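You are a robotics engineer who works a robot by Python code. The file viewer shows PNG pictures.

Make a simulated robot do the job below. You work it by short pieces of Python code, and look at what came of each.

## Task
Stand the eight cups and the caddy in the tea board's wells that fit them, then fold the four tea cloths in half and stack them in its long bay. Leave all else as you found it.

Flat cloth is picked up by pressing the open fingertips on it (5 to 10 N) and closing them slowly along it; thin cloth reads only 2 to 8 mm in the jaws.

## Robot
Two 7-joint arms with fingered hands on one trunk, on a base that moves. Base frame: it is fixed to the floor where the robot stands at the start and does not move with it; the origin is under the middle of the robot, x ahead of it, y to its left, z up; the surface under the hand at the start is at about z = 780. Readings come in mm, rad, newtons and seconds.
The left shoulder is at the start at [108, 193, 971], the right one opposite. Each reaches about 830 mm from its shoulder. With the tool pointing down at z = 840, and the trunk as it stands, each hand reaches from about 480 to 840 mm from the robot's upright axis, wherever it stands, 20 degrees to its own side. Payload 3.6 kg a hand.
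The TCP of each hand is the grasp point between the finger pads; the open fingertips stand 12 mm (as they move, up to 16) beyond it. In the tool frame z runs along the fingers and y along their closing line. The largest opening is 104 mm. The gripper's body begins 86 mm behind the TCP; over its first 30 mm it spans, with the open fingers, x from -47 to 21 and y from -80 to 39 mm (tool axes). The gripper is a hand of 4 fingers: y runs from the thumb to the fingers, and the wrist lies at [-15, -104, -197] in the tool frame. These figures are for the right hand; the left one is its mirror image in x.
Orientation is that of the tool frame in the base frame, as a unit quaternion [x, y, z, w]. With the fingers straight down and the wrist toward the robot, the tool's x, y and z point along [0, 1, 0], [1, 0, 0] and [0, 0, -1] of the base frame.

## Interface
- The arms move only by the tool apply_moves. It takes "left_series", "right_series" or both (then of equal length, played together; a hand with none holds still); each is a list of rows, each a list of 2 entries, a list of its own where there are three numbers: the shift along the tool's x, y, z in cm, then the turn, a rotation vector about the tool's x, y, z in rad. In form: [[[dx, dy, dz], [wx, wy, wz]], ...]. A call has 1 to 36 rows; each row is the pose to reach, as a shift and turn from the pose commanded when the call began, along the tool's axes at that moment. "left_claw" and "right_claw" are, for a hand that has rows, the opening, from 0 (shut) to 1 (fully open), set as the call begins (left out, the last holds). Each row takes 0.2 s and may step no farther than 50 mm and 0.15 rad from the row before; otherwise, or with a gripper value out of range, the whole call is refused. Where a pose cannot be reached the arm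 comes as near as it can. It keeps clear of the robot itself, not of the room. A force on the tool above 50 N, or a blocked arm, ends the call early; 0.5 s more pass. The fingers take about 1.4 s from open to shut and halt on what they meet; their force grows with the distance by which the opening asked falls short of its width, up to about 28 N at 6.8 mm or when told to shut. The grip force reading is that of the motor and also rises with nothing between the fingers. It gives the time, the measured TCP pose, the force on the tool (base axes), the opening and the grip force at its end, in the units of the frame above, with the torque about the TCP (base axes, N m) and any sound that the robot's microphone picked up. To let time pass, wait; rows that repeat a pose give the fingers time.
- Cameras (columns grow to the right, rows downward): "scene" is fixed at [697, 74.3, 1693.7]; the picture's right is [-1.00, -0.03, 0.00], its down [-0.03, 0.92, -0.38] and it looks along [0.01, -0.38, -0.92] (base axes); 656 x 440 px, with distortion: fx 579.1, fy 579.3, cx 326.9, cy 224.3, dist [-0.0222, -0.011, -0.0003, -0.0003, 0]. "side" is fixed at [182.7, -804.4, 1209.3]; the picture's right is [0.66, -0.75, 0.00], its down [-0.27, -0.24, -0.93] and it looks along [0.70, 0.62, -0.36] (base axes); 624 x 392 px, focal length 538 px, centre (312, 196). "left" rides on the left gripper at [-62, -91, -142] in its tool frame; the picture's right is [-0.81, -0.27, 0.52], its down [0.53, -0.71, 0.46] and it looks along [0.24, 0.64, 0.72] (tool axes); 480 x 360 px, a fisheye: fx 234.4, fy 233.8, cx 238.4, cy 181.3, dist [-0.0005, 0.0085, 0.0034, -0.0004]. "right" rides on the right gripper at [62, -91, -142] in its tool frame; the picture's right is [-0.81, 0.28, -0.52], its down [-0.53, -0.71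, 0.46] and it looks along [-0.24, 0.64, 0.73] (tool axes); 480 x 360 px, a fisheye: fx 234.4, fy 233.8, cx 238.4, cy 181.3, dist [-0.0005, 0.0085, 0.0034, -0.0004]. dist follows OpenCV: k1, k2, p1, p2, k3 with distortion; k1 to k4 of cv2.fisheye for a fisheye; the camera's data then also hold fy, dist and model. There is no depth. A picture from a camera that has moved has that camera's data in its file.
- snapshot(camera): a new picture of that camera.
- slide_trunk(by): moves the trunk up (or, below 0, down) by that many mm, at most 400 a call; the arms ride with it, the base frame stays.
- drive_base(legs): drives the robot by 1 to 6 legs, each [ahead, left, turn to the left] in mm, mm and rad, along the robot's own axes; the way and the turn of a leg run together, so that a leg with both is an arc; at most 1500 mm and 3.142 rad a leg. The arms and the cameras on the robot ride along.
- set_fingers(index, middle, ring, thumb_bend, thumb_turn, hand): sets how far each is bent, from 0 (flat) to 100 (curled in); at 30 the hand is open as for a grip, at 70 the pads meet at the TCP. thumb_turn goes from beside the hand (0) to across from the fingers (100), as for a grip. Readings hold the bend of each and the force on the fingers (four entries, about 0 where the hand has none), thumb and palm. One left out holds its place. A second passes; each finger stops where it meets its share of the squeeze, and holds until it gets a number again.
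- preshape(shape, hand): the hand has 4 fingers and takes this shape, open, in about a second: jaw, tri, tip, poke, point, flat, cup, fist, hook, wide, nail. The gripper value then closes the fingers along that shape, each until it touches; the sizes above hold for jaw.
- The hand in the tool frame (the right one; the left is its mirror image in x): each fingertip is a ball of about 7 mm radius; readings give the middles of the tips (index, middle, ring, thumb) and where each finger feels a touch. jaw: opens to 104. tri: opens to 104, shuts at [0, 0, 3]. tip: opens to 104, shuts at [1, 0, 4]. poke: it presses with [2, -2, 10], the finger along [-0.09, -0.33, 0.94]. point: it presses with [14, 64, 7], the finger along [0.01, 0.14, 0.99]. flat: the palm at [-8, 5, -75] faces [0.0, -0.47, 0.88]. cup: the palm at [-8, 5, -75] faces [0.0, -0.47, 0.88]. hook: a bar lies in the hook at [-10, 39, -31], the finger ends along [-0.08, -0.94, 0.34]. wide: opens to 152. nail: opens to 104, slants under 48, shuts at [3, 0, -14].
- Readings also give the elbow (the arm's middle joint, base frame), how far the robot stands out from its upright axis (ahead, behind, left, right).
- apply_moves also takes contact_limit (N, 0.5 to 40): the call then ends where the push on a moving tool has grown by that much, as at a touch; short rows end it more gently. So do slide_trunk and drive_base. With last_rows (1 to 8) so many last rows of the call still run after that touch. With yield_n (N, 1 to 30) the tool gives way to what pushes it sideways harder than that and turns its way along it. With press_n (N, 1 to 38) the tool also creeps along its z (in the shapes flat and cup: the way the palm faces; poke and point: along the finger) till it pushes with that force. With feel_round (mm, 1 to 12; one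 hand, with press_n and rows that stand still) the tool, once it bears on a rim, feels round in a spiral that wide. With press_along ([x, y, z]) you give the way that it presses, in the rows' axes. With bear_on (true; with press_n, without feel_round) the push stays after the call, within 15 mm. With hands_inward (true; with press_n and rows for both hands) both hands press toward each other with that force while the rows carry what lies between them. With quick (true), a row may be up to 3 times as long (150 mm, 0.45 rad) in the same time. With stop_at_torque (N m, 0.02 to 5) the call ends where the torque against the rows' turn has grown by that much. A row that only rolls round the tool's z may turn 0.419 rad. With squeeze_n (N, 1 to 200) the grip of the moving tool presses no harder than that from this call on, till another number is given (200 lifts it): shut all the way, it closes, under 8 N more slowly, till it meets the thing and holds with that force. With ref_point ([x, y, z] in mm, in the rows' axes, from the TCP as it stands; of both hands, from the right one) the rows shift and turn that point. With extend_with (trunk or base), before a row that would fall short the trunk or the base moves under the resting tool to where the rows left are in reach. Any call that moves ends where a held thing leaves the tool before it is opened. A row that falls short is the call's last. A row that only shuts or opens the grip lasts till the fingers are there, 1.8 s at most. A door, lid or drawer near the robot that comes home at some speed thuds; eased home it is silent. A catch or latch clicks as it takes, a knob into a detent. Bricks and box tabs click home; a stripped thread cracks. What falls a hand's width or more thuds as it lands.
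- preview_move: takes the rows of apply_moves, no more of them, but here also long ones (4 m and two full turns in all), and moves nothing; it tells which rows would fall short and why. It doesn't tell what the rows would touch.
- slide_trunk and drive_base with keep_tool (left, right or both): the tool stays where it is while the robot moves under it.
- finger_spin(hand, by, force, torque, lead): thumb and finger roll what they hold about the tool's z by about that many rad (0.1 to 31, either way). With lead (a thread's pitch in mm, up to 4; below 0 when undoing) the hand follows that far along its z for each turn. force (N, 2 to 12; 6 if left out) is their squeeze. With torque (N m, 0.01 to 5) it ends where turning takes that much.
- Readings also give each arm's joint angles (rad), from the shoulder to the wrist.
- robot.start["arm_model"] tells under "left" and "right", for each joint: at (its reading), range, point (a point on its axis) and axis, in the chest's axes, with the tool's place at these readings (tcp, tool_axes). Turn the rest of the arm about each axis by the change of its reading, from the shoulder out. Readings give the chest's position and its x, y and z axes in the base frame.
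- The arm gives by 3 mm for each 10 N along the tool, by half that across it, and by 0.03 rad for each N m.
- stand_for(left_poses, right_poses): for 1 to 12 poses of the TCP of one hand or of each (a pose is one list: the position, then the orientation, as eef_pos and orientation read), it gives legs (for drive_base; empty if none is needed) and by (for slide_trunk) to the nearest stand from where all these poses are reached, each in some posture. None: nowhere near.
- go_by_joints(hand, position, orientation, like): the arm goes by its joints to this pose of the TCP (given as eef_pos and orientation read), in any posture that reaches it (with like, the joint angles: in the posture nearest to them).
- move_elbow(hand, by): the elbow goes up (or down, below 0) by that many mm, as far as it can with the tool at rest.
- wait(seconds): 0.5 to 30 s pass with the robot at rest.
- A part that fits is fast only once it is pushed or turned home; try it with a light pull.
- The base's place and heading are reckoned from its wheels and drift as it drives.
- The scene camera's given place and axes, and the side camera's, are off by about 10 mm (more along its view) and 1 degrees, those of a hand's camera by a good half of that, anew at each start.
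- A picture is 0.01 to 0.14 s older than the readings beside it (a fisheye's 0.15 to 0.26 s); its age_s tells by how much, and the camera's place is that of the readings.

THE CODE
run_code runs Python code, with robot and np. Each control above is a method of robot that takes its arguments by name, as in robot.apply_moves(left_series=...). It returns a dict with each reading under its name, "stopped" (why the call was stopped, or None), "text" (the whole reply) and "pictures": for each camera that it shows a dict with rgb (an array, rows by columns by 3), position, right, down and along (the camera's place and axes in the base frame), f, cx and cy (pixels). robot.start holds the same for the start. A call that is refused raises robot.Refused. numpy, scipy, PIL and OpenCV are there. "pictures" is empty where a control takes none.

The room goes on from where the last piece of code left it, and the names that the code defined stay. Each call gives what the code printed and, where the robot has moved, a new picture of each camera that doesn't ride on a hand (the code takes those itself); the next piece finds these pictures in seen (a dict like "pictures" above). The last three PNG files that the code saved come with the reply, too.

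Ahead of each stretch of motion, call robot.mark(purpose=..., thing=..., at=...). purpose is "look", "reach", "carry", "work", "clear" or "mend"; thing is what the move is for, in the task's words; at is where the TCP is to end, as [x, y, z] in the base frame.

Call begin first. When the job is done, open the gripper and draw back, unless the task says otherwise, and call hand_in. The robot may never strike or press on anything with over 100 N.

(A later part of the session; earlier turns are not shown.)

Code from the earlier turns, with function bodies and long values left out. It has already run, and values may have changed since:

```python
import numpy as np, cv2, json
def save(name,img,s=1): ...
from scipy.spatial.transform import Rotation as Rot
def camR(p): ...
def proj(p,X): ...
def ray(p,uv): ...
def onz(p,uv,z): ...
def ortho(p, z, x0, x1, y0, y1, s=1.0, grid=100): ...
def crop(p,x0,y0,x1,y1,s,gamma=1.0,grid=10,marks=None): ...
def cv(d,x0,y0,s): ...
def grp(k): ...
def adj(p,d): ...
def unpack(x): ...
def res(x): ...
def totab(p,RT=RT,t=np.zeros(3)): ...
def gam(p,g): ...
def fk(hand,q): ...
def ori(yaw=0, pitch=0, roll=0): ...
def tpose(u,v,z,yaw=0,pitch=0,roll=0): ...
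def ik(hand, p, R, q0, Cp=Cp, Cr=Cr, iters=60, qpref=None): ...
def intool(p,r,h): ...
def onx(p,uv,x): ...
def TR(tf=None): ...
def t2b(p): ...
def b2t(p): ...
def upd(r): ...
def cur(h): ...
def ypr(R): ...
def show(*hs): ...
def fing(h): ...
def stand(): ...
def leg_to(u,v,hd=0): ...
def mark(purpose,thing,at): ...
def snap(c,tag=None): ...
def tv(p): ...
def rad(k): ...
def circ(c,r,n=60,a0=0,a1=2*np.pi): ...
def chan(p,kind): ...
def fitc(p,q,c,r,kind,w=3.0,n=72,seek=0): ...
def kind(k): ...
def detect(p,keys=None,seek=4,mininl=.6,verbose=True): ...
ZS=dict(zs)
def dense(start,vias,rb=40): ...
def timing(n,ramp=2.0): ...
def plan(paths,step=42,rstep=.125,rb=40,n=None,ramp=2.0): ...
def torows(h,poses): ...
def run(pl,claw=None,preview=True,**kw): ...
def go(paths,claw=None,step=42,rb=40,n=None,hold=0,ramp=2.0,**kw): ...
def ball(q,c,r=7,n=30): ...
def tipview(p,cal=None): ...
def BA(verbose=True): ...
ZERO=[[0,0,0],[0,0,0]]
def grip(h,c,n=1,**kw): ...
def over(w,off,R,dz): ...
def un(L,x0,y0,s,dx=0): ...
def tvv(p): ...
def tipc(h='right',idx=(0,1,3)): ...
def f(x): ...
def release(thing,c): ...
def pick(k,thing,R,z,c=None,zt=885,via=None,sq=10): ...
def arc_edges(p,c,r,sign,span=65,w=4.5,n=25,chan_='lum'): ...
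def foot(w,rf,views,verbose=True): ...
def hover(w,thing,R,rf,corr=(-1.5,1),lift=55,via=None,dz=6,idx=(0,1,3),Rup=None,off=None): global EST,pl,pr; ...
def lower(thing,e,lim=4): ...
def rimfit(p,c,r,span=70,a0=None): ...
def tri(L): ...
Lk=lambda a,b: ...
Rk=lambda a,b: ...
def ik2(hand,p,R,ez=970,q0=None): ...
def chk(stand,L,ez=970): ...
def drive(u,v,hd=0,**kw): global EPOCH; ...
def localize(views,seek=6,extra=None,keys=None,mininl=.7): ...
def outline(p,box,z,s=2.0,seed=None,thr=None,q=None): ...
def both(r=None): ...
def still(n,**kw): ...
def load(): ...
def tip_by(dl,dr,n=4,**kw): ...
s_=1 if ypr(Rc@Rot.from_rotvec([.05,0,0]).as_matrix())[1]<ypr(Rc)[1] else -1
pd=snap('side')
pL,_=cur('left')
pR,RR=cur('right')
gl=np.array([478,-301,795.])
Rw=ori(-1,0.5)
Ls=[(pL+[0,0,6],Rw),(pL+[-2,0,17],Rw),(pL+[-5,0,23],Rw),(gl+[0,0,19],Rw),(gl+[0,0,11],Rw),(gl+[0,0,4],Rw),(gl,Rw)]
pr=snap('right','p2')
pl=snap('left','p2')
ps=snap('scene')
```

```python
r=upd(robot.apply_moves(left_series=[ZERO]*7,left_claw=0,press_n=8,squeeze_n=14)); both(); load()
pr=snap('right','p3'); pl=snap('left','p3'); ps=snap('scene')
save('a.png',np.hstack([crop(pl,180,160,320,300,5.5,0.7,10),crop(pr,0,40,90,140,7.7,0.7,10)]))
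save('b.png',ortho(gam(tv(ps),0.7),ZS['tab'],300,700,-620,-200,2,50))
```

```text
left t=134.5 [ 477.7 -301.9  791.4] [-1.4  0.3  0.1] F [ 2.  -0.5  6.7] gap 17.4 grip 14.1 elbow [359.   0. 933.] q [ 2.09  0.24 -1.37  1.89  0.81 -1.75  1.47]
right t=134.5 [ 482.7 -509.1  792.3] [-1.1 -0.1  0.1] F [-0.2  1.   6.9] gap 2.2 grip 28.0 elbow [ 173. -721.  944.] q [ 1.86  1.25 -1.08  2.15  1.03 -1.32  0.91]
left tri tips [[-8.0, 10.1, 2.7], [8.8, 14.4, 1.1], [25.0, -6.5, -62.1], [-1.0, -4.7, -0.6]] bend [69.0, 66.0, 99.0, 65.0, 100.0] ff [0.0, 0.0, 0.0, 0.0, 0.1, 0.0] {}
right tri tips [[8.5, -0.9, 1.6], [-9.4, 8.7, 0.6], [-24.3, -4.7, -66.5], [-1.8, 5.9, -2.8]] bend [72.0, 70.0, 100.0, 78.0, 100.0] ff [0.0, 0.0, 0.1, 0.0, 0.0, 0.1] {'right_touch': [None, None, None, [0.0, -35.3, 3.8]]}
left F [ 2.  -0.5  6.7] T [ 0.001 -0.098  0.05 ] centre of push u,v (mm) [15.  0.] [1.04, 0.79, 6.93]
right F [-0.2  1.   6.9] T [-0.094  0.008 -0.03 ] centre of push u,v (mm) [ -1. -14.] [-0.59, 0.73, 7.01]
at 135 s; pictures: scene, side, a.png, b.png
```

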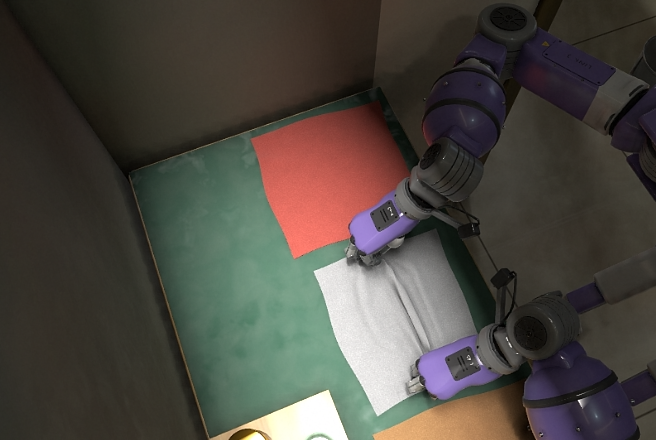

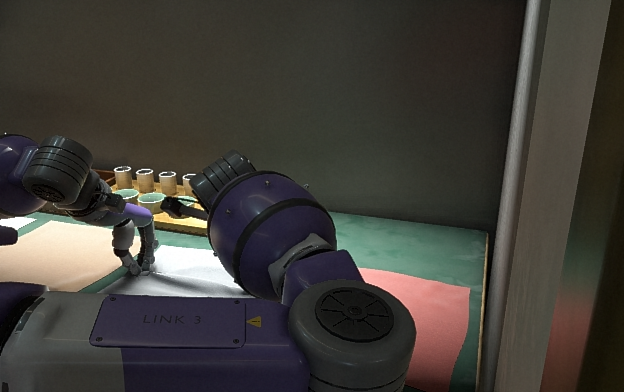

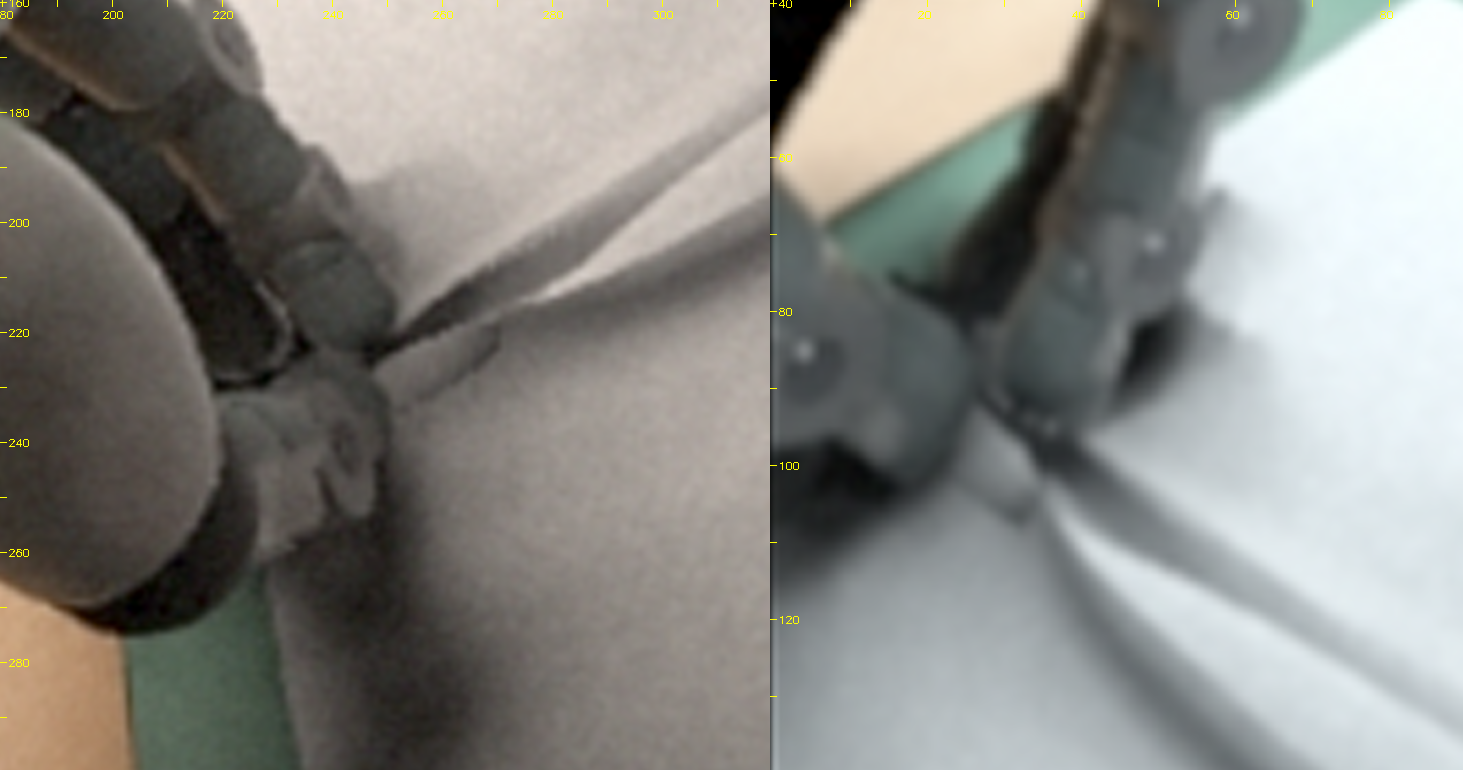

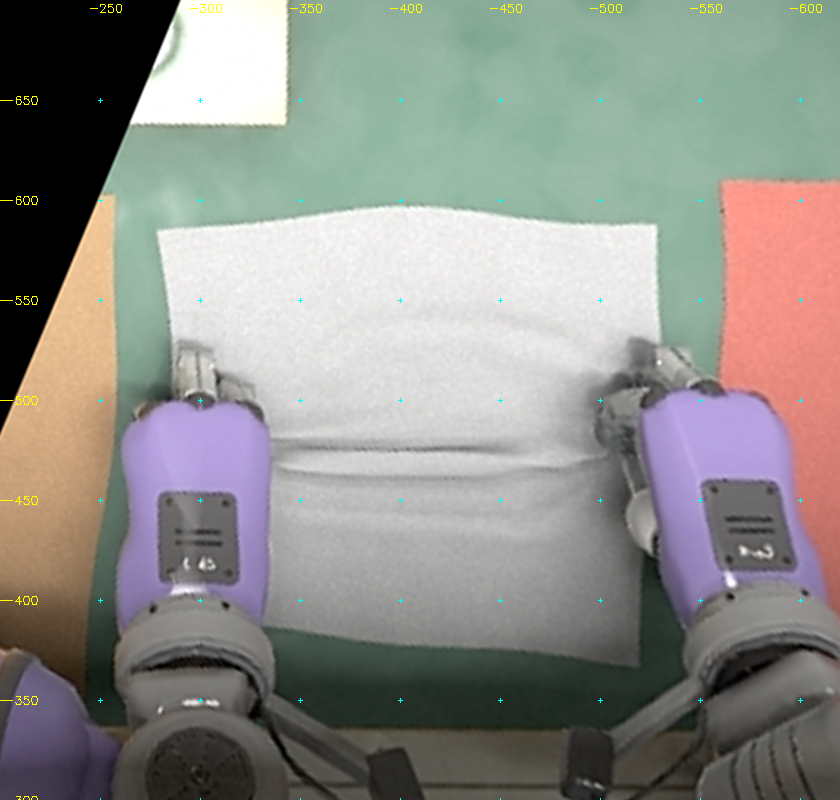

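```python
pL,RL=cur('left'); pR,RR=cur('right')
mark('work','white tea cloth',pR+[0,0,40])
go({'left':[(pL+[0,0,42],RL)],'right':[(pR+[0,0,41],RR)]},step=10,ramp=3); both()
pr=snap('right','p4'); pl=snap('left','p4'); ps=snap('scene')
save('a.png',np.hstack([crop(pl,0,0,480,360,1.7,0.8,20),crop(pr,0,0,480,360,1.7,0.8,20)]))
```

```text
STOPPED: stopped in row 5 (right hand): the held thing left the tool; the commanded pose is now the measured one
left t=135.9 [ 477.4 -301.4  802.4] [-1.4 -0.1 -0.1] F [-0.  -0.1  0.2] gap 6.7 grip 13.6 elbow [361.  -2. 938.] q [ 2.1   0.24 -1.35  1.89  0.83 -1.77  1.46]
right t=135.9 [ 482.8 -509.   801.3] [-1.1 -0.5  0.1] F [ 0.2 -0.1  0.2] gap 1.0 grip 27.9 elbow [ 176. -719.  946.] q [ 1.88  1.24 -1.06  2.14  1.06 -1.35  0.9 ]
left tri tips [[-8.6, 6.5, 3.5], [8.7, 11.6, 1.8], [24.8, -4.0, -66.4], [-0.5, -4.7, 1.0]] bend [69.0, 69.0, 100.0, 68.0, 100.0] ff [0.0, 0.1, 0.1, 0.0, 0.0, 0.1] {}
right tri tips [[7.5, -2.4, 1.5], [-8.3, 8.7, 1.3], [-24.3, -4.7, -66.5], [0.1, 7.1, -3.1]] bend [73.0, 70.0, 100.0, 79.0, 100.0] ff [0.0, 0.0, 0.0, 0.0, 0.0, 0.0] {'right_touch': [None, None, None, [0.0, -35.3, 3.8]]}
at 136 s; pictures: scene, side, a.png
```

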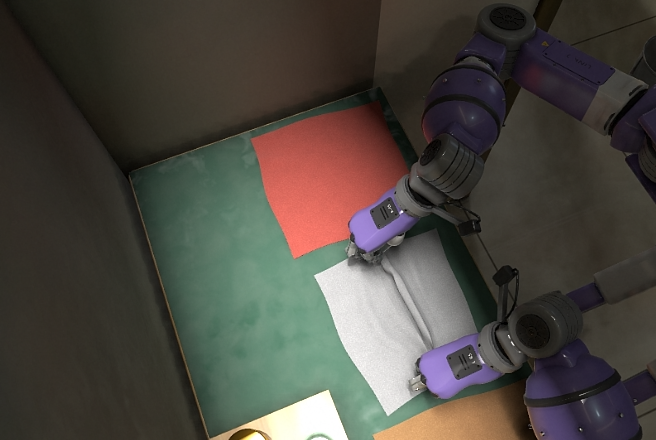

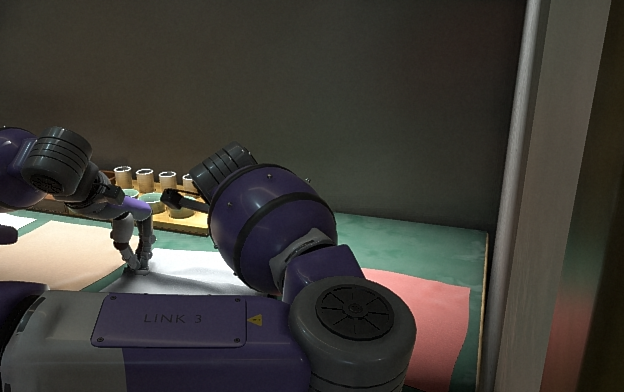

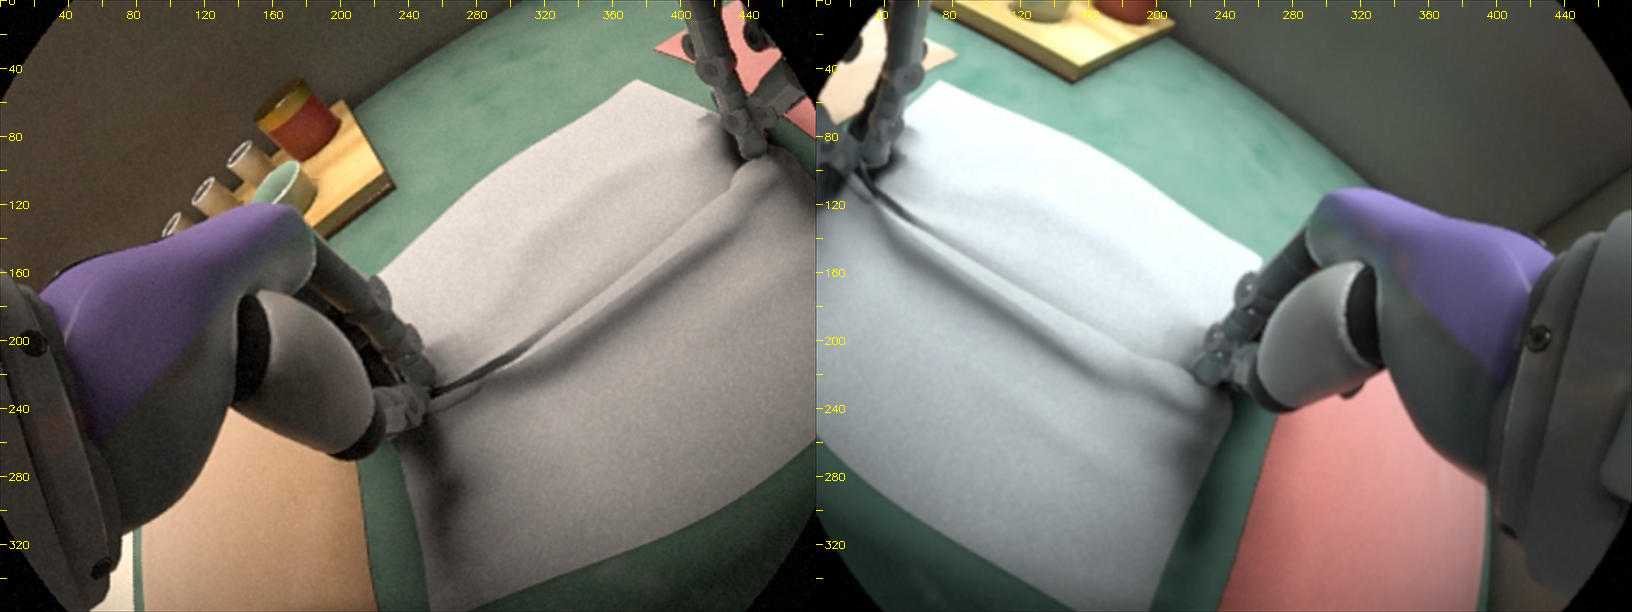

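```python
save('b.png',np.hstack([ortho(gam(tv(ps),0.7),ZS['tab']+1,330,630,-570,-250,2.4,50),ortho(gam(tv(pl),0.9),ZS['tab']+1,330,630,-570,-250,2.4,50)]))
col,row=outline(ps,(340,630,-570,-260),ZS['tab']+1,seed=(540,-400))
print([(v,np.round(col(v)).tolist()) for v in (-345,-380,-420,-460,-490,-505)],[(u,np.round(row(u)).tolist()) for u in (385,560,580)])
```

```text
[(-345, [340.0, 582.0]), (-380, [380.0, 589.0]), (-420, [377.0, 591.0]), (-460, [375.0, 588.0]), (-490, [370.0, 588.0]), (-505, [368.0, 589.0])] [(385, [-570.0, -260.0]), (560, [-570.0, -274.0]), (580, [-570.0, -332.0])]
at 136 s; pictures: b.png
```

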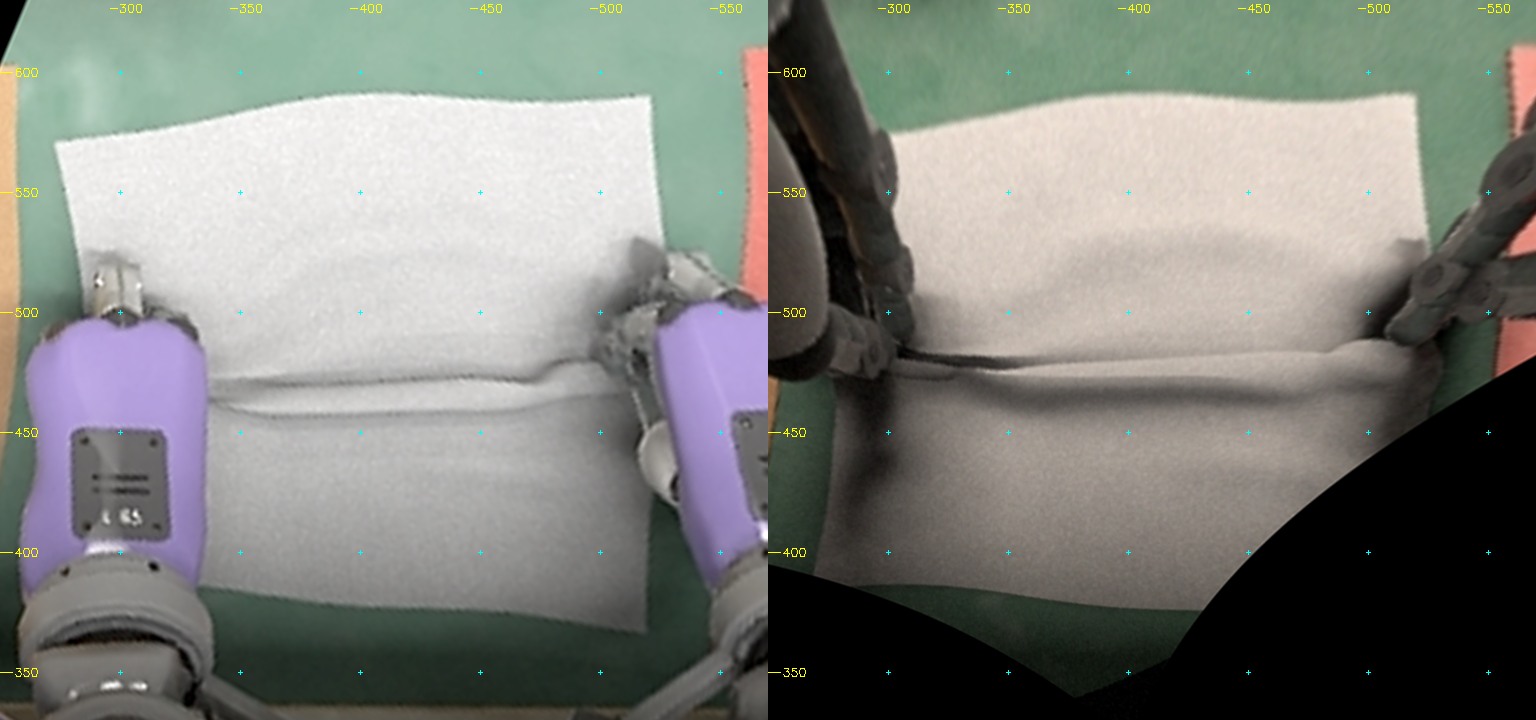

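```python
pR,RR=cur('right'); gr=np.array([476.5,-505,795.]); Rw=ori(-1,0.4)
mark('mend','white tea cloth',gr)
Ls=[(pR+[0,0,6],Rw),(pR+[-2,1,11],Rw),(pR+[-4,3,13],Rw),(gr+[0,0,15],Rw),(gr+[0,0,9],Rw),(gr+[0,0,3],Rw),(gr,Rw)]
run({'right':Ls},claw={'right':0.40},squeeze_n=14)
r=upd(robot.apply_moves(right_series=[ZERO]*5,press_n=9)); show('right'); load()
```

```text
right t=139.0 [ 476.4 -504.9  792.9] [-1.1  0.6 -0.1] F [-0.2 -0.   9.4] gap 40.8 grip 0.1 elbow [ 169. -722.  943.] q [ 1.84  1.26 -1.06  2.18  1.02 -1.33  0.94]
left F [ 0.2 -0.4  0. ] T [ 0.054 -0.002  0.02 ] centre of push u,v (mm) [  3. 108.] [0.08, -0.07, -0.08]
right F [-0.2 -0.   9.4] T [ 0.004  0.26  -0.01 ] centre of push u,v (mm) [-28.   0.] [-0.13, 0.1, 7.06]
at 139 s; pictures: scene, side
```

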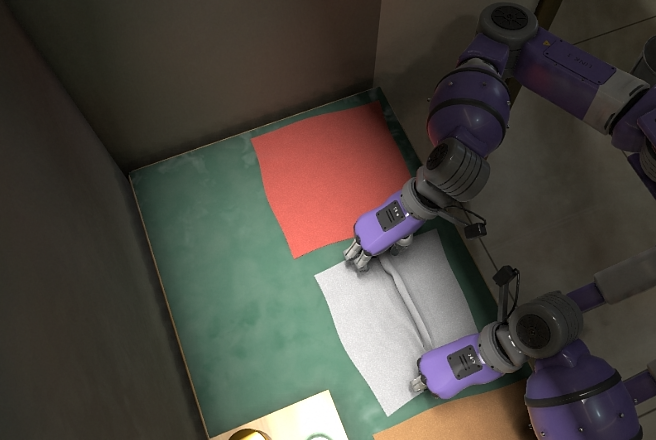

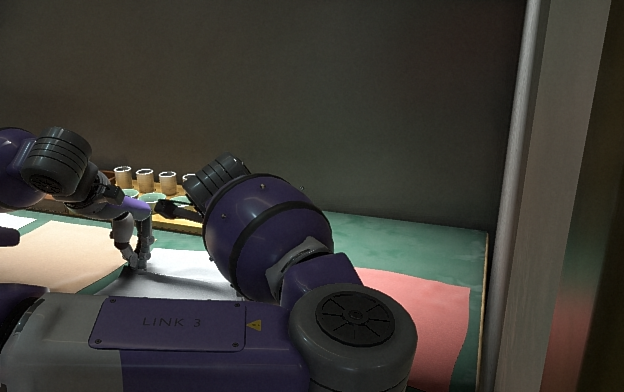

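```python
p0,Rc=cur('right'); R1=Rc@Rot.from_rotvec([np.radians(s_*0.6),0,0]).as_matrix()
r=run({'right':[(p0,R1)]*7},claw={'right':0},preview=False,press_n=8,squeeze_n=14); both(); load()
pr=snap('right','p5'); pl=snap('left','p5'); ps=snap('scene')
save('a.png',np.hstack([crop(pr,180,160,300,280,6.5,0.7,10),crop(pl,400,40,480,120,780/80,0.7,10)]))
save('b.png',ortho(gam(tv(ps),0.7),ZS['tab']+1,330,630,-570,-250,2.4,50))
```

```text
left t=140.9 [ 477.2 -301.1  802.5] [-1.4 -0.1 -0.1] F [-0.  -0.3 -0.2] gap 3.7 grip 13.8 elbow [361.  -2. 938.] q [ 2.1   0.24 -1.35  1.89  0.83 -1.77  1.46]
right t=140.9 [ 478.3 -504.7  791.3] [-1.1  0.3 -0.2] F [2.8 1.4 5.9] gap 18.6 grip 13.9 elbow [ 172. -721.  942.] q [ 1.84  1.25 -1.06  2.18  1.02 -1.33  0.93]
left tri tips [[-8.4, 2.5, 2.4], [9.5, 8.7, 1.9], [24.8, -4.0, -66.4], [-0.2, -1.4, -0.4]] bend [71.0, 70.0, 100.0, 72.0, 100.0] ff [0.0, 0.0, 0.0, 0.0, 0.1, 0.1] {}
right tri tips [[7.9, 5.0, 3.0], [-9.2, 14.8, 2.4], [-25.2, -7.5, -58.0], [1.9, -9.2, 0.5]] bend [71.0, 66.0, 97.0, 63.0, 100.0] ff [0.1, 0.0, 0.0, 0.1, 0.0, 0.0] {'right_touch': [None, None, None, [0.0, -35.3, 3.8]]}
left F [-0.  -0.3 -0.2] T [ 0.01  -0.026  0.02 ] centre of push u,v (mm) [53. 21.] [0.12, -0.1, -0.13]
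right F [2.8 1.4 5.9] T [ 0.037 -0.016 -0.01 ] centre of push u,v (mm) [3. 6.] [1.93, 0.82, 7.49]
at 142 s; pictures: scene, side, a.png, b.png
```

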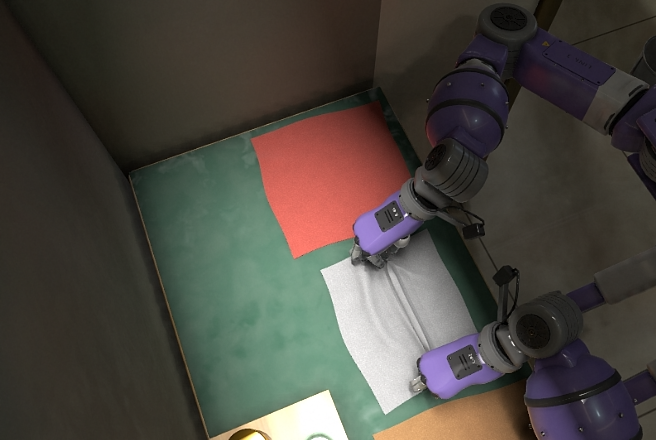

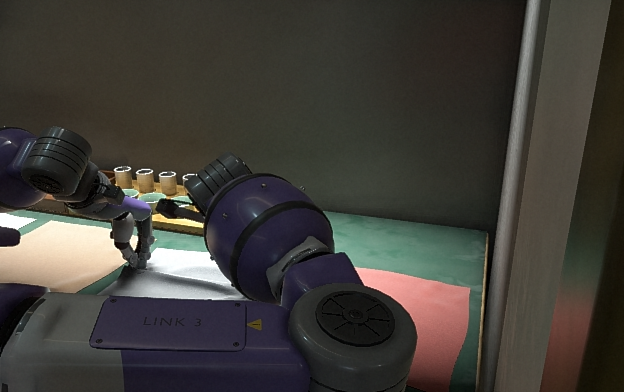

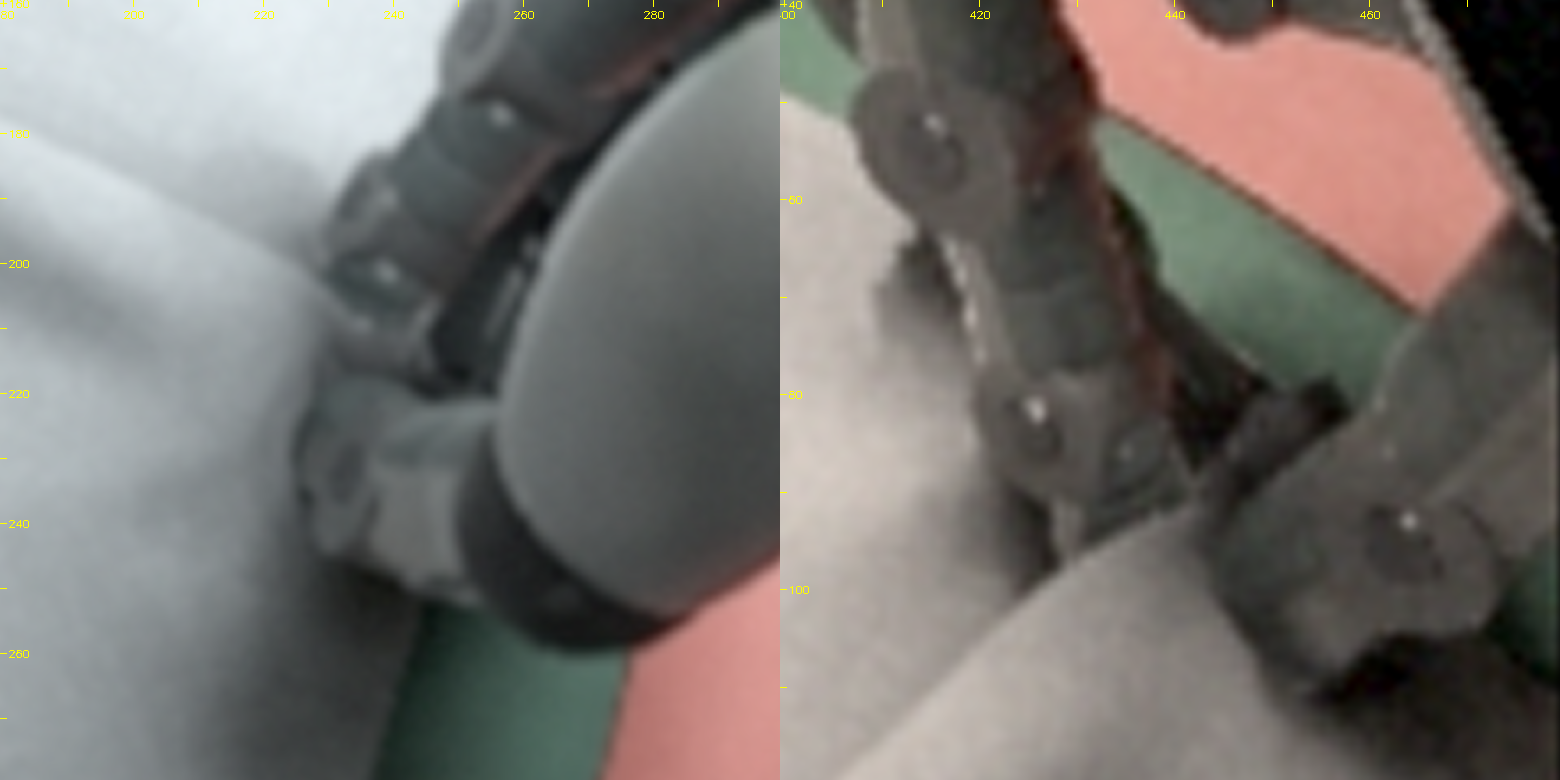

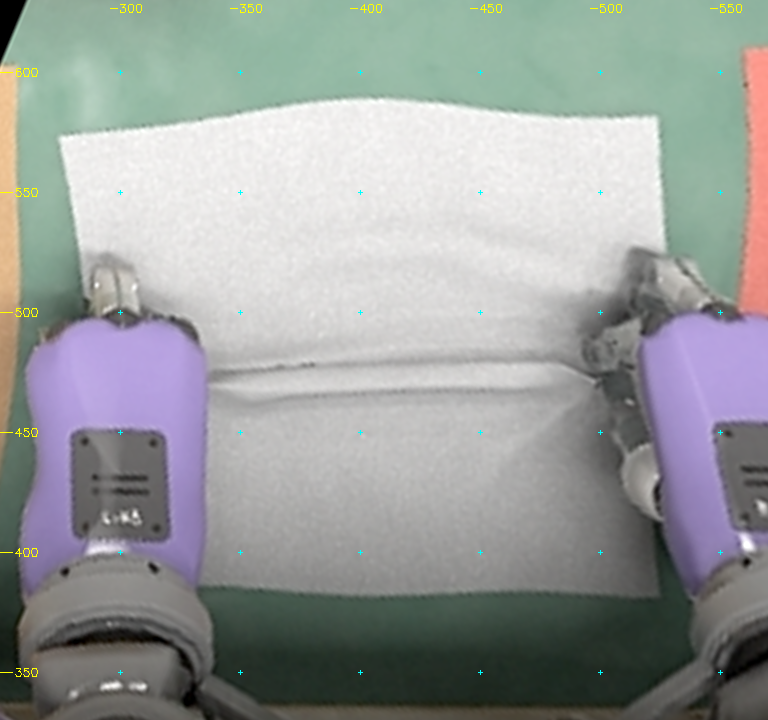

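```python
pL,RL=cur('left'); pR,RR=cur('right')
mark('work','white tea cloth',[478,pR[1],845])
go({'left':[([478,pL[1],845],ori(-1,2))],'right':[([478,pR[1],845],ori(-1,2))]},step=13,ramp=3,squeeze_n=8); both()
pr=snap('right','p6'); pl=snap('left','p6'); ps=snap('scene')
save('a.png',np.hstack([crop(pl,0,0,480,360,1.7,0.8,20),crop(pr,0,0,480,360,1.7,0.8,20)]))
```

```text
left t=144.7 [ 477.2 -301.4  845. ] [-0.9  2.1  0.3] F [-0.3 -0.5 -0.2] gap 0.2 grip 7.2 elbow [363.  -2. 976.] q [ 2.23  0.24 -1.35  1.9   0.92 -1.78  1.5 ]
right t=144.7 [ 475.2 -505.   842.2] [-1.1  1.5  0.4] F [0.2 0.6 0. ] gap 1.8 grip 7.9 elbow [ 176. -720.  954.] q [ 1.93  1.24 -0.99  2.18  1.11 -1.44  0.9 ]
left tri tips [[-9.4, 3.2, 3.6], [9.5, 8.7, 1.9], [24.8, -4.0, -66.4], [0.1, -2.0, 0.9]] bend [70.0, 70.0, 100.0, 73.0, 100.0] ff [0.0, 0.0, 0.1, 0.0, 0.1, 0.1] {}
right tri tips [[8.8, 1.5, 3.2], [-9.5, 6.6, 1.7], [-24.8, -4.0, -65.8], [-1.0, -8.5, 2.1]] bend [70.0, 70.0, 100.0, 68.0, 100.0] ff [0.0, 0.0, 0.0, 0.0, 0.0, 0.0] {'right_touch': [None, None, None, [0.0, -35.3, 3.8]]}
at 145 s; pictures: scene, side, a.png
```

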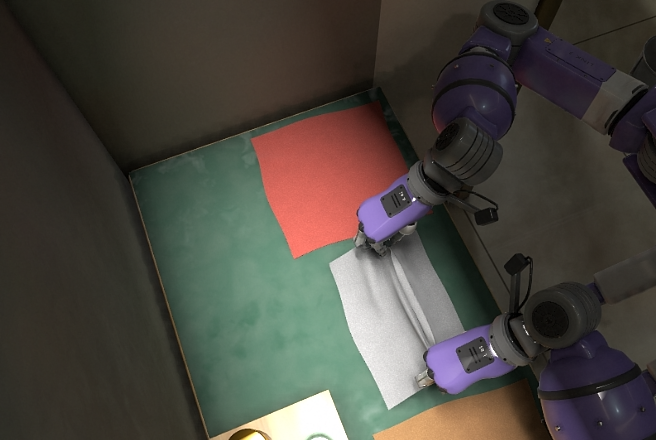

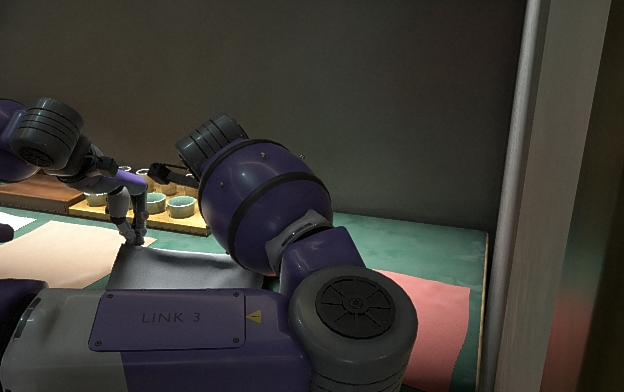

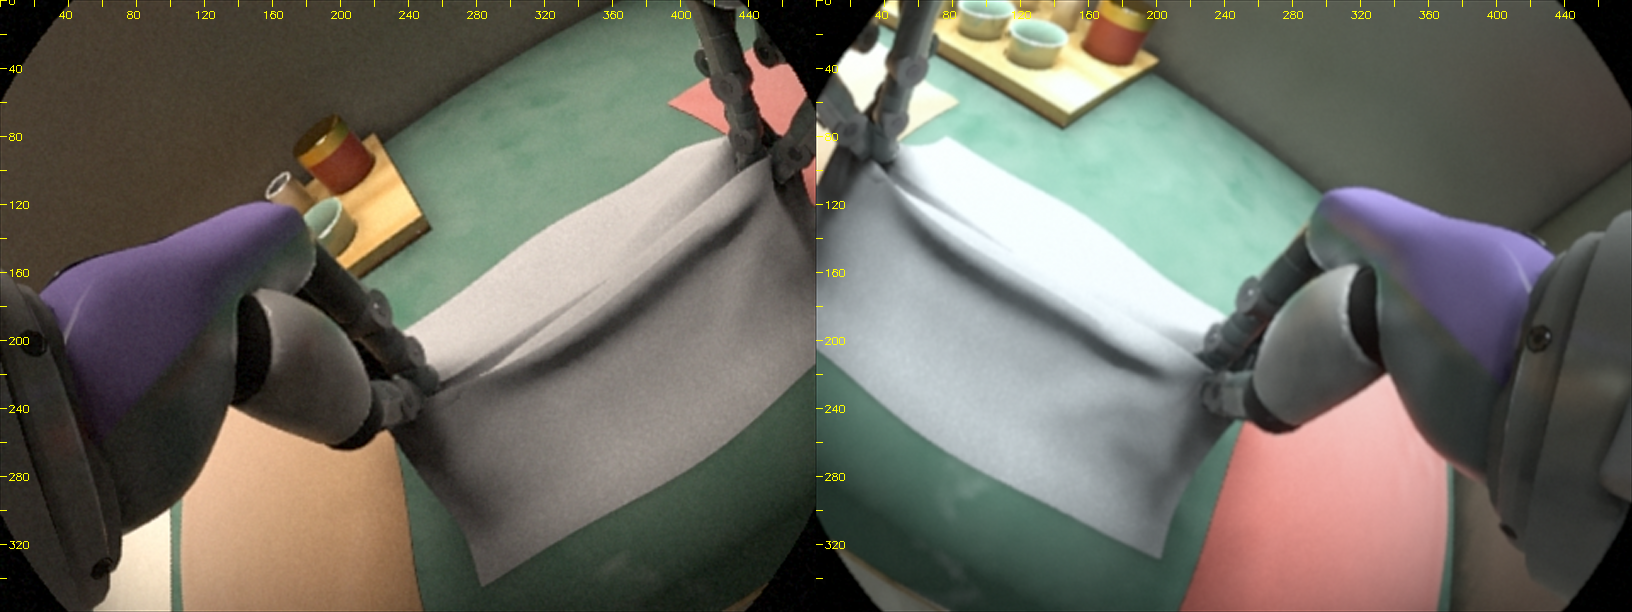

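```python
pL,RL=cur('left'); pR,RR=cur('right')
mark('work','white tea cloth',[485,pR[1],935])
go({'left':[([485,pL[1],935],ori(0,12))],'right':[([485,pR[1],935],ori(0,12))]},step=24,ramp=3,squeeze_n=6); both()
pr=snap('right','p7'); pl=snap('left','p7'); ps=snap('scene'); pd=snap('side')
save('a.png',np.hstack([crop(pl,0,0,480,360,1.7,0.8,20),crop(pr,0,0,480,360,1.7,0.8,20)]))
save('b.png',crop(pd,60,130,320,330,4.5,0.6,20))
```

```text
left t=146.5 [ 484.9 -301.6  935.3] [-0.1 12.  -0.2] F [ 0.2 -0.4 -0.5] gap 0.0 grip 6.3 elbow [ 353.   -3. 1054.] q [ 2.48  0.23 -1.38  1.9   1.   -1.78  1.54]
right t=146.5 [ 485.1 -505.2  934.5] [ 0.3 12.1 -0.4] F [ 0.2  0.5 -0.2] gap 0.8 grip 6.1 elbow [ 177. -720.  974.] q [ 2.07  1.24 -0.88  2.19  1.15 -1.48  0.86]
left tri tips [[-9.4, 3.2, 3.6], [9.8, 10.3, 3.3], [24.8, -4.0, -66.4], [0.3, -1.8, 1.9]] bend [70.0, 69.0, 100.0, 71.0, 100.0] ff [0.0, 0.0, 0.0, 0.0, 0.0, 0.0] {}
right tri tips [[9.1, 1.2, 3.4], [-8.6, 8.1, 2.8], [-24.8, -4.0, -65.8], [-1.0, -9.7, 2.5]] bend [70.0, 70.0, 100.0, 68.0, 100.0] ff [0.0, 0.0, 0.1, 0.1, 0.1, 0.1] {'right_touch': [None, None, None, [0.0, -35.3, 3.8]]}
at 148 s; pictures: scene, side, a.png, b.png
```

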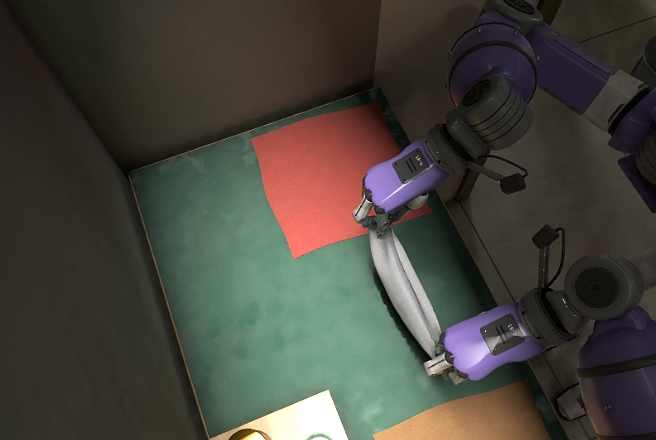

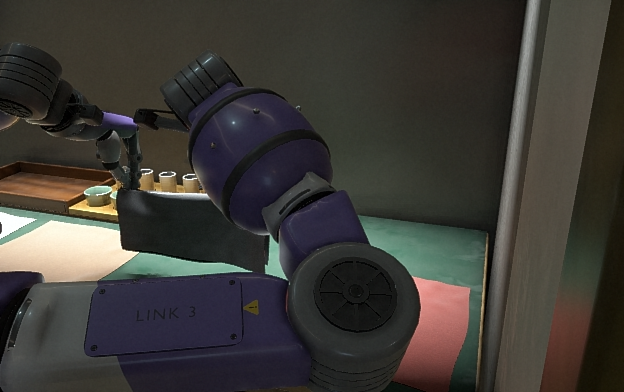

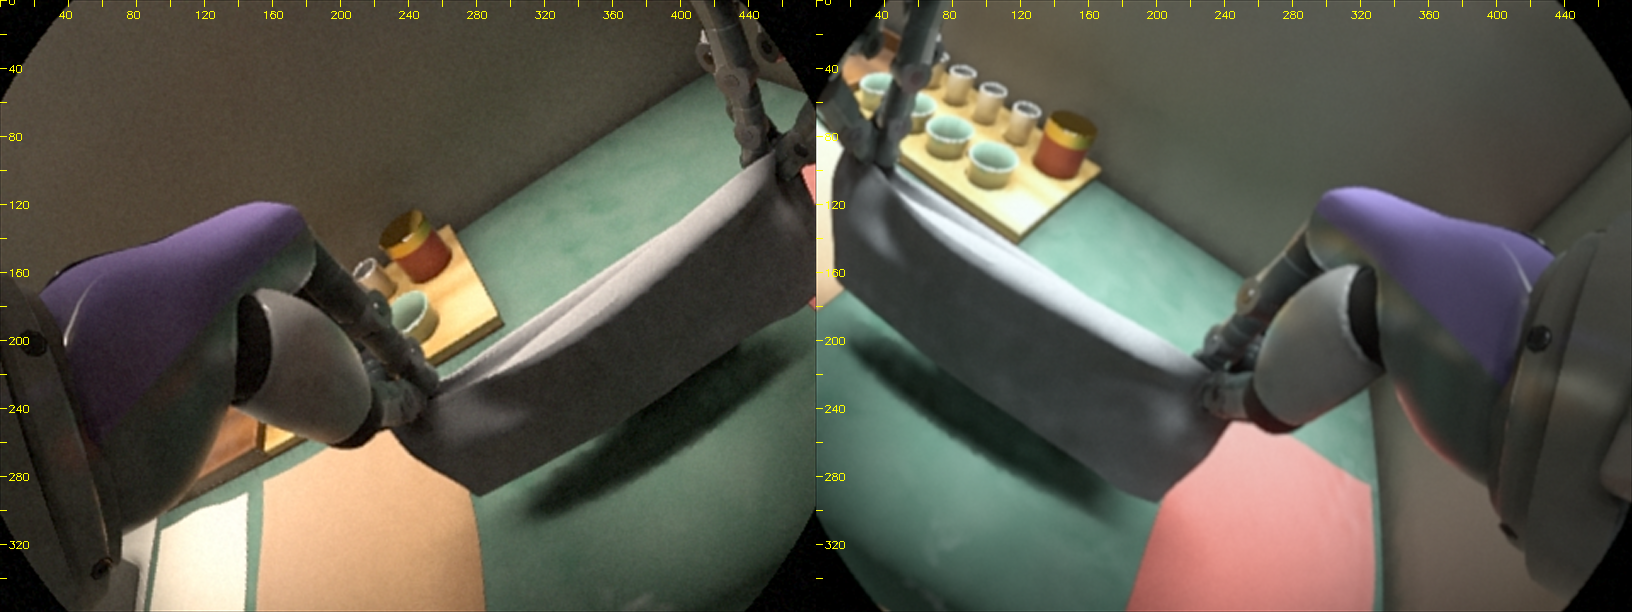

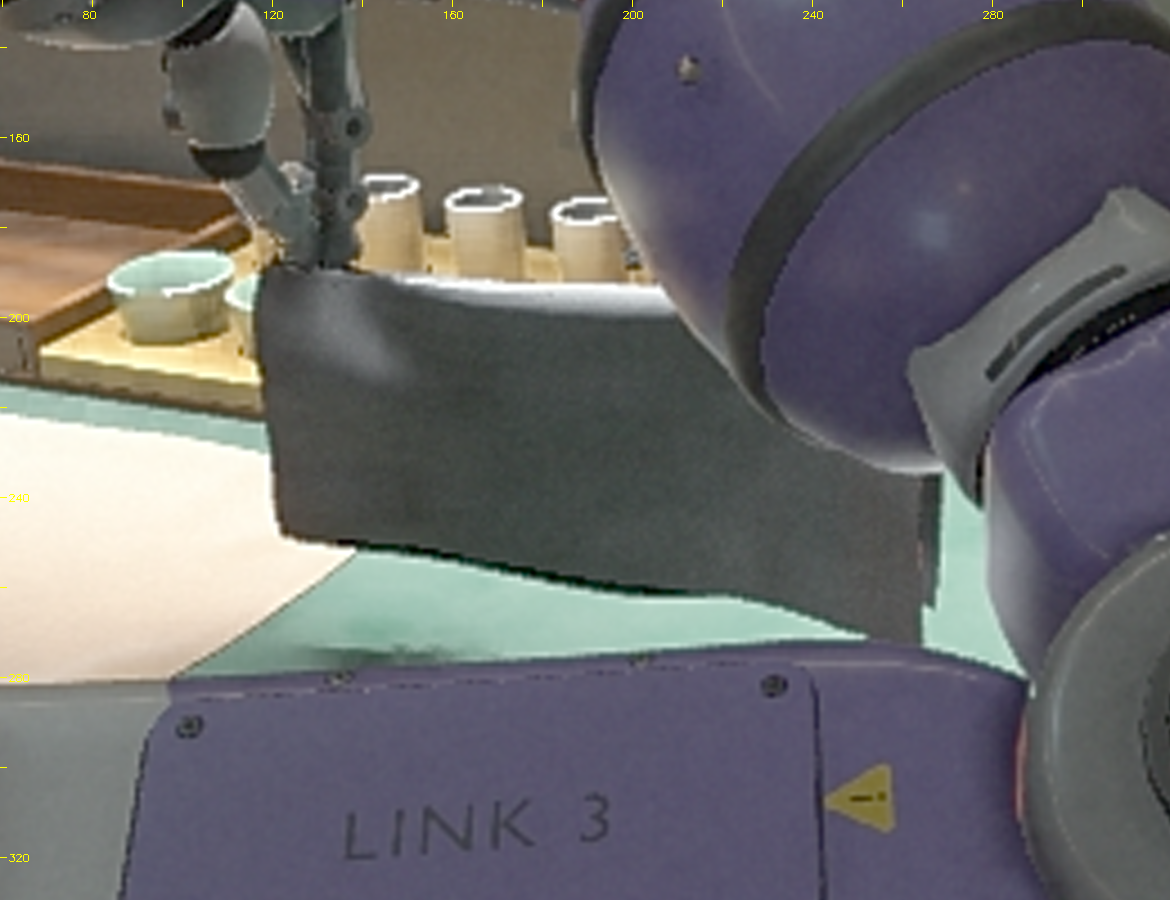

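```python
cl=tri([(pl,(282,291)),(pd,(122,248.5))]); print('left low corner',cl.round(1),(cl-cur('left')[0]).round(1))
cr_=tri([(pr,(201,294.5)),(pd,(264,277))]); print('right low corner',cr_.round(1),(cr_-cur('right')[0]).round(1))
mark('carry','white tea cloth',cur('right')[0]+[0,250,0])
drive(-45,8,0); both()
pr=snap('right','d3'); pl=snap('left','d3')
mks=localize([pr,pl])
save('a.png',np.hstack([crop(pl,0,0,480,360,1.7,0.8,20,mks[1]),crop(pr,0,0,480,360,1.7,0.8,20,mks[0])]))
```

```text
left low corner [ 479.7 -279.4  822. ] [  -5.3   22.2 -113.3]
right low corner [ 463.6 -531.8  825.4] [ -21.5  -26.6 -109.1]
stand [-4.5712e+01  6.1390e+00  5.0000e-03]
left t=150.6 [491.6 -53.8 935.2] [-0.2 12.  -0.2] F [-0.2 -0.6 -0.4] gap 0.0 grip 6.0 elbow [ 360.  246. 1054.] q [ 2.48  0.23 -1.38  1.9   1.   -1.78  1.54]
right t=150.6 [ 491.9 -257.6  934.3] [ 0.2 12.1 -0.4] F [-0.1  0.1 -0.1] gap 0.8 grip 6.1 elbow [ 184. -472.  974.] q [ 2.07  1.24 -0.88  2.19  1.15 -1.48  0.86]
left tri tips [[-9.4, 3.2, 3.6], [9.8, 10.3, 3.3], [24.8, -4.0, -66.4], [0.3, -1.8, 1.9]] bend [70.0, 69.0, 100.0, 71.0, 100.0] ff [0.0, 0.0, 0.0, 0.0, 0.0, 0.0] {}
right tri tips [[9.1, 1.2, 3.4], [-8.6, 8.1, 2.8], [-24.8, -4.0, -65.8], [-1.0, -9.7, 2.5]] bend [70.0, 70.0, 100.0, 68.0, 100.0] ff [0.0, 0.0, 0.0, 0.0, 0.0, 0.0] {'right_touch': [None, None, None, [0.0, -35.3, 3.8]]}
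right d3 P1(0.2,-0.3 r-0.3 1.00) P2(0.2,-0.3 r-0.1 1.00) P3(0.1,-0.4 r-0.1 1.00) P4(-0.0,-0.4 r-0.0 1.00) H1(0.6,-0.2 r-0.7 0.83) H2(0.5,-0.7 r-0.5 0.97) H3(0.4,-0.7 r-0.5 0.99) H4(0.1,-0.6 r-0.7 0.97)
left d3 P1(-0.6,-0.6 r-0.1 1.00) P2(-0.7,-0.5 r-0.3 1.00) P3(-0.6,-0.5 r-0.2 1.00) P4(-0.8,-0.3 r-0.1 1.00) H1(-0.7,-1.1 r-0.0 0.86) H2(-1.0,-1.1 r-0.3 0.90) H3(-1.0,-0.8 r-0.4 0.94) H4(-0.8,-0.7 r-0.5 0.93)
shift [-2.4 -0.2  0. ] turn 0.02 rms px 0.20 n 16 stand [-4.8113e+01  6.1660e+00  5.0000e-03]
at 151 s; pictures: scene, side, a.png
```

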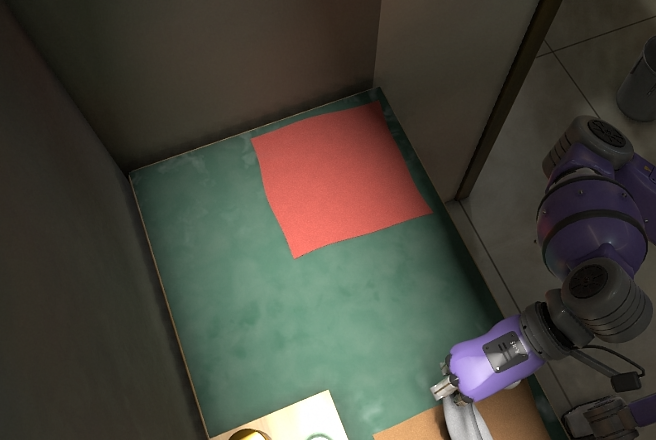

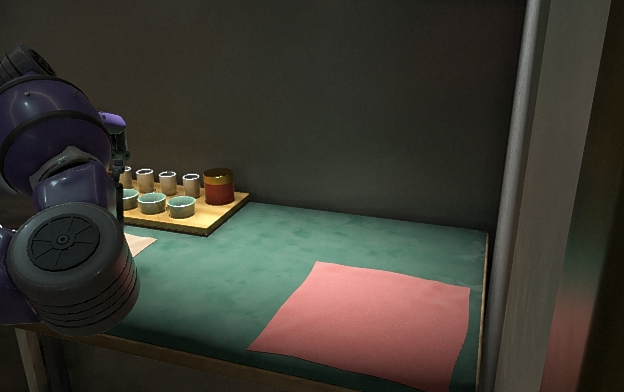

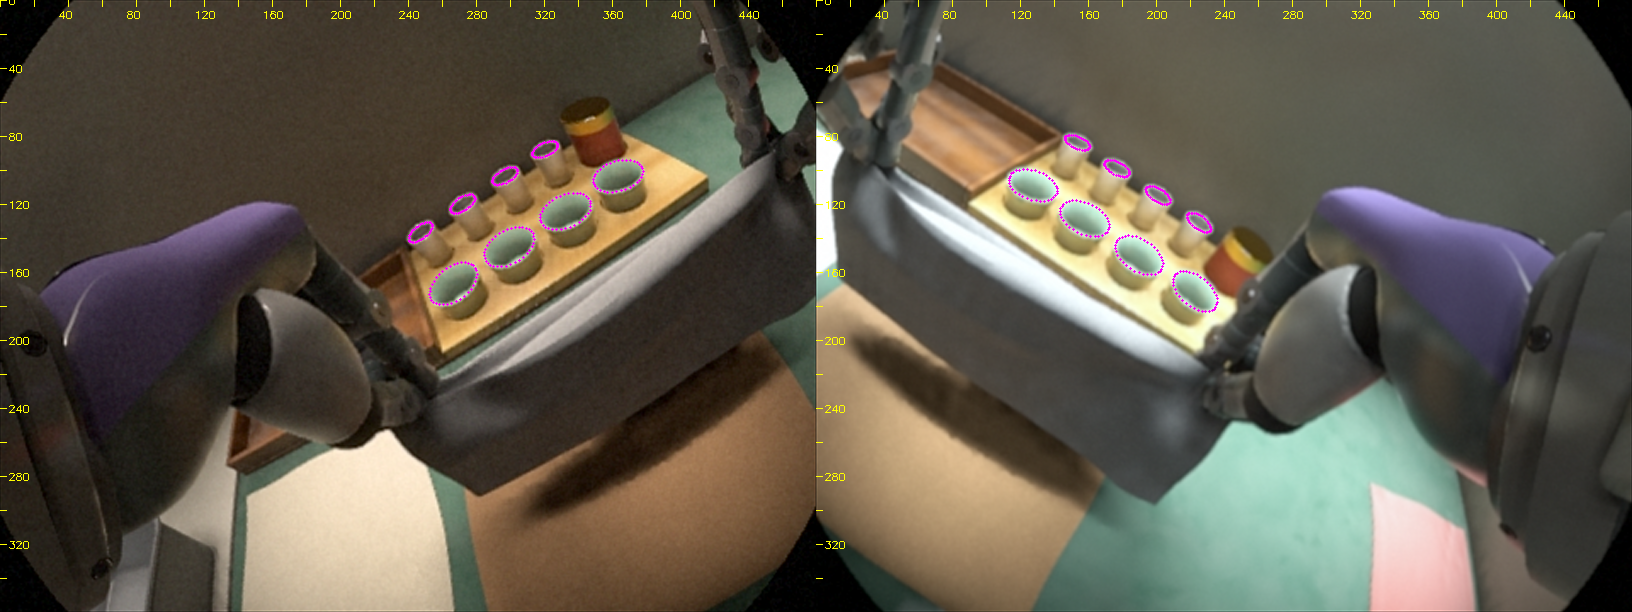

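```python
def pair(L,vl,vr,dl=1,dr=-1):
    # L: list of (u,dv,z,pitch[,blend]) for the middle of both hands
    return {'left':[(np.array([w[0]+dl,vl+w[1],w[2]]),ori(0,w[3]))+tuple(w[4:]) for w in L],'right':[(np.array([w[0]+dr,vr+w[1],w[2]]),ori(0,w[3]))+tuple(w[4:]) for w in L]}
pL,_=cur('left'); pR,_=cur('right'); sp=pL[1]-pR[1]; vm=126.8; vl,vr=vm+sp/2,vm-sp/2
paths=pair([(600,-12,945,18,110),(790,0,938,34,25),(804,0,915,36)],vl,vr)
pl_=plan(paths,step=36,ramp=3); print(len(pl_['left']))
t=robot.preview_move(**{h+'_series':torows(h,v) for h,v in pl_.items()})['text']; print(t)
print(np.round([x[0] for x in pl_['right']]).tolist())
```

```text
16
every row is in reach
left fingertips at the last pose, as now bent (base frame): [[657.0, 529.0, 913.0], [654.0, 548.0, 918.0], [600.0, 542.0, 966.0], [648.0, 535.0, 912.0]]
right fingertips at the last pose, as now bent (base frame): [[728.0, 357.0, 912.0], [740.0, 343.0, 917.0], [700.0, 308.0, 966.0], [723.0, 344.0, 907.0]]
[[493.0, -248.0, 935.0], [501.0, -228.0, 935.0], [514.0, -197.0, 937.0], [527.0, -164.0, 938.0], [541.0, -131.0, 939.0], [554.0, -98.0, 941.0], [568.0, -66.0, 942.0], [586.0, -35.0, 943.0], [611.0, -10.0, 943.0], [642.0, 8.0, 943.0], [676.0, 17.0, 942.0], [711.0, 20.0, 941.0], [747.0, 22.0, 940.0], [779.0, 24.0, 936.0], [797.0, 25.0, 923.0], [803.0, 25.0, 915.0]]
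at 151 s; pictures: scene, side
```

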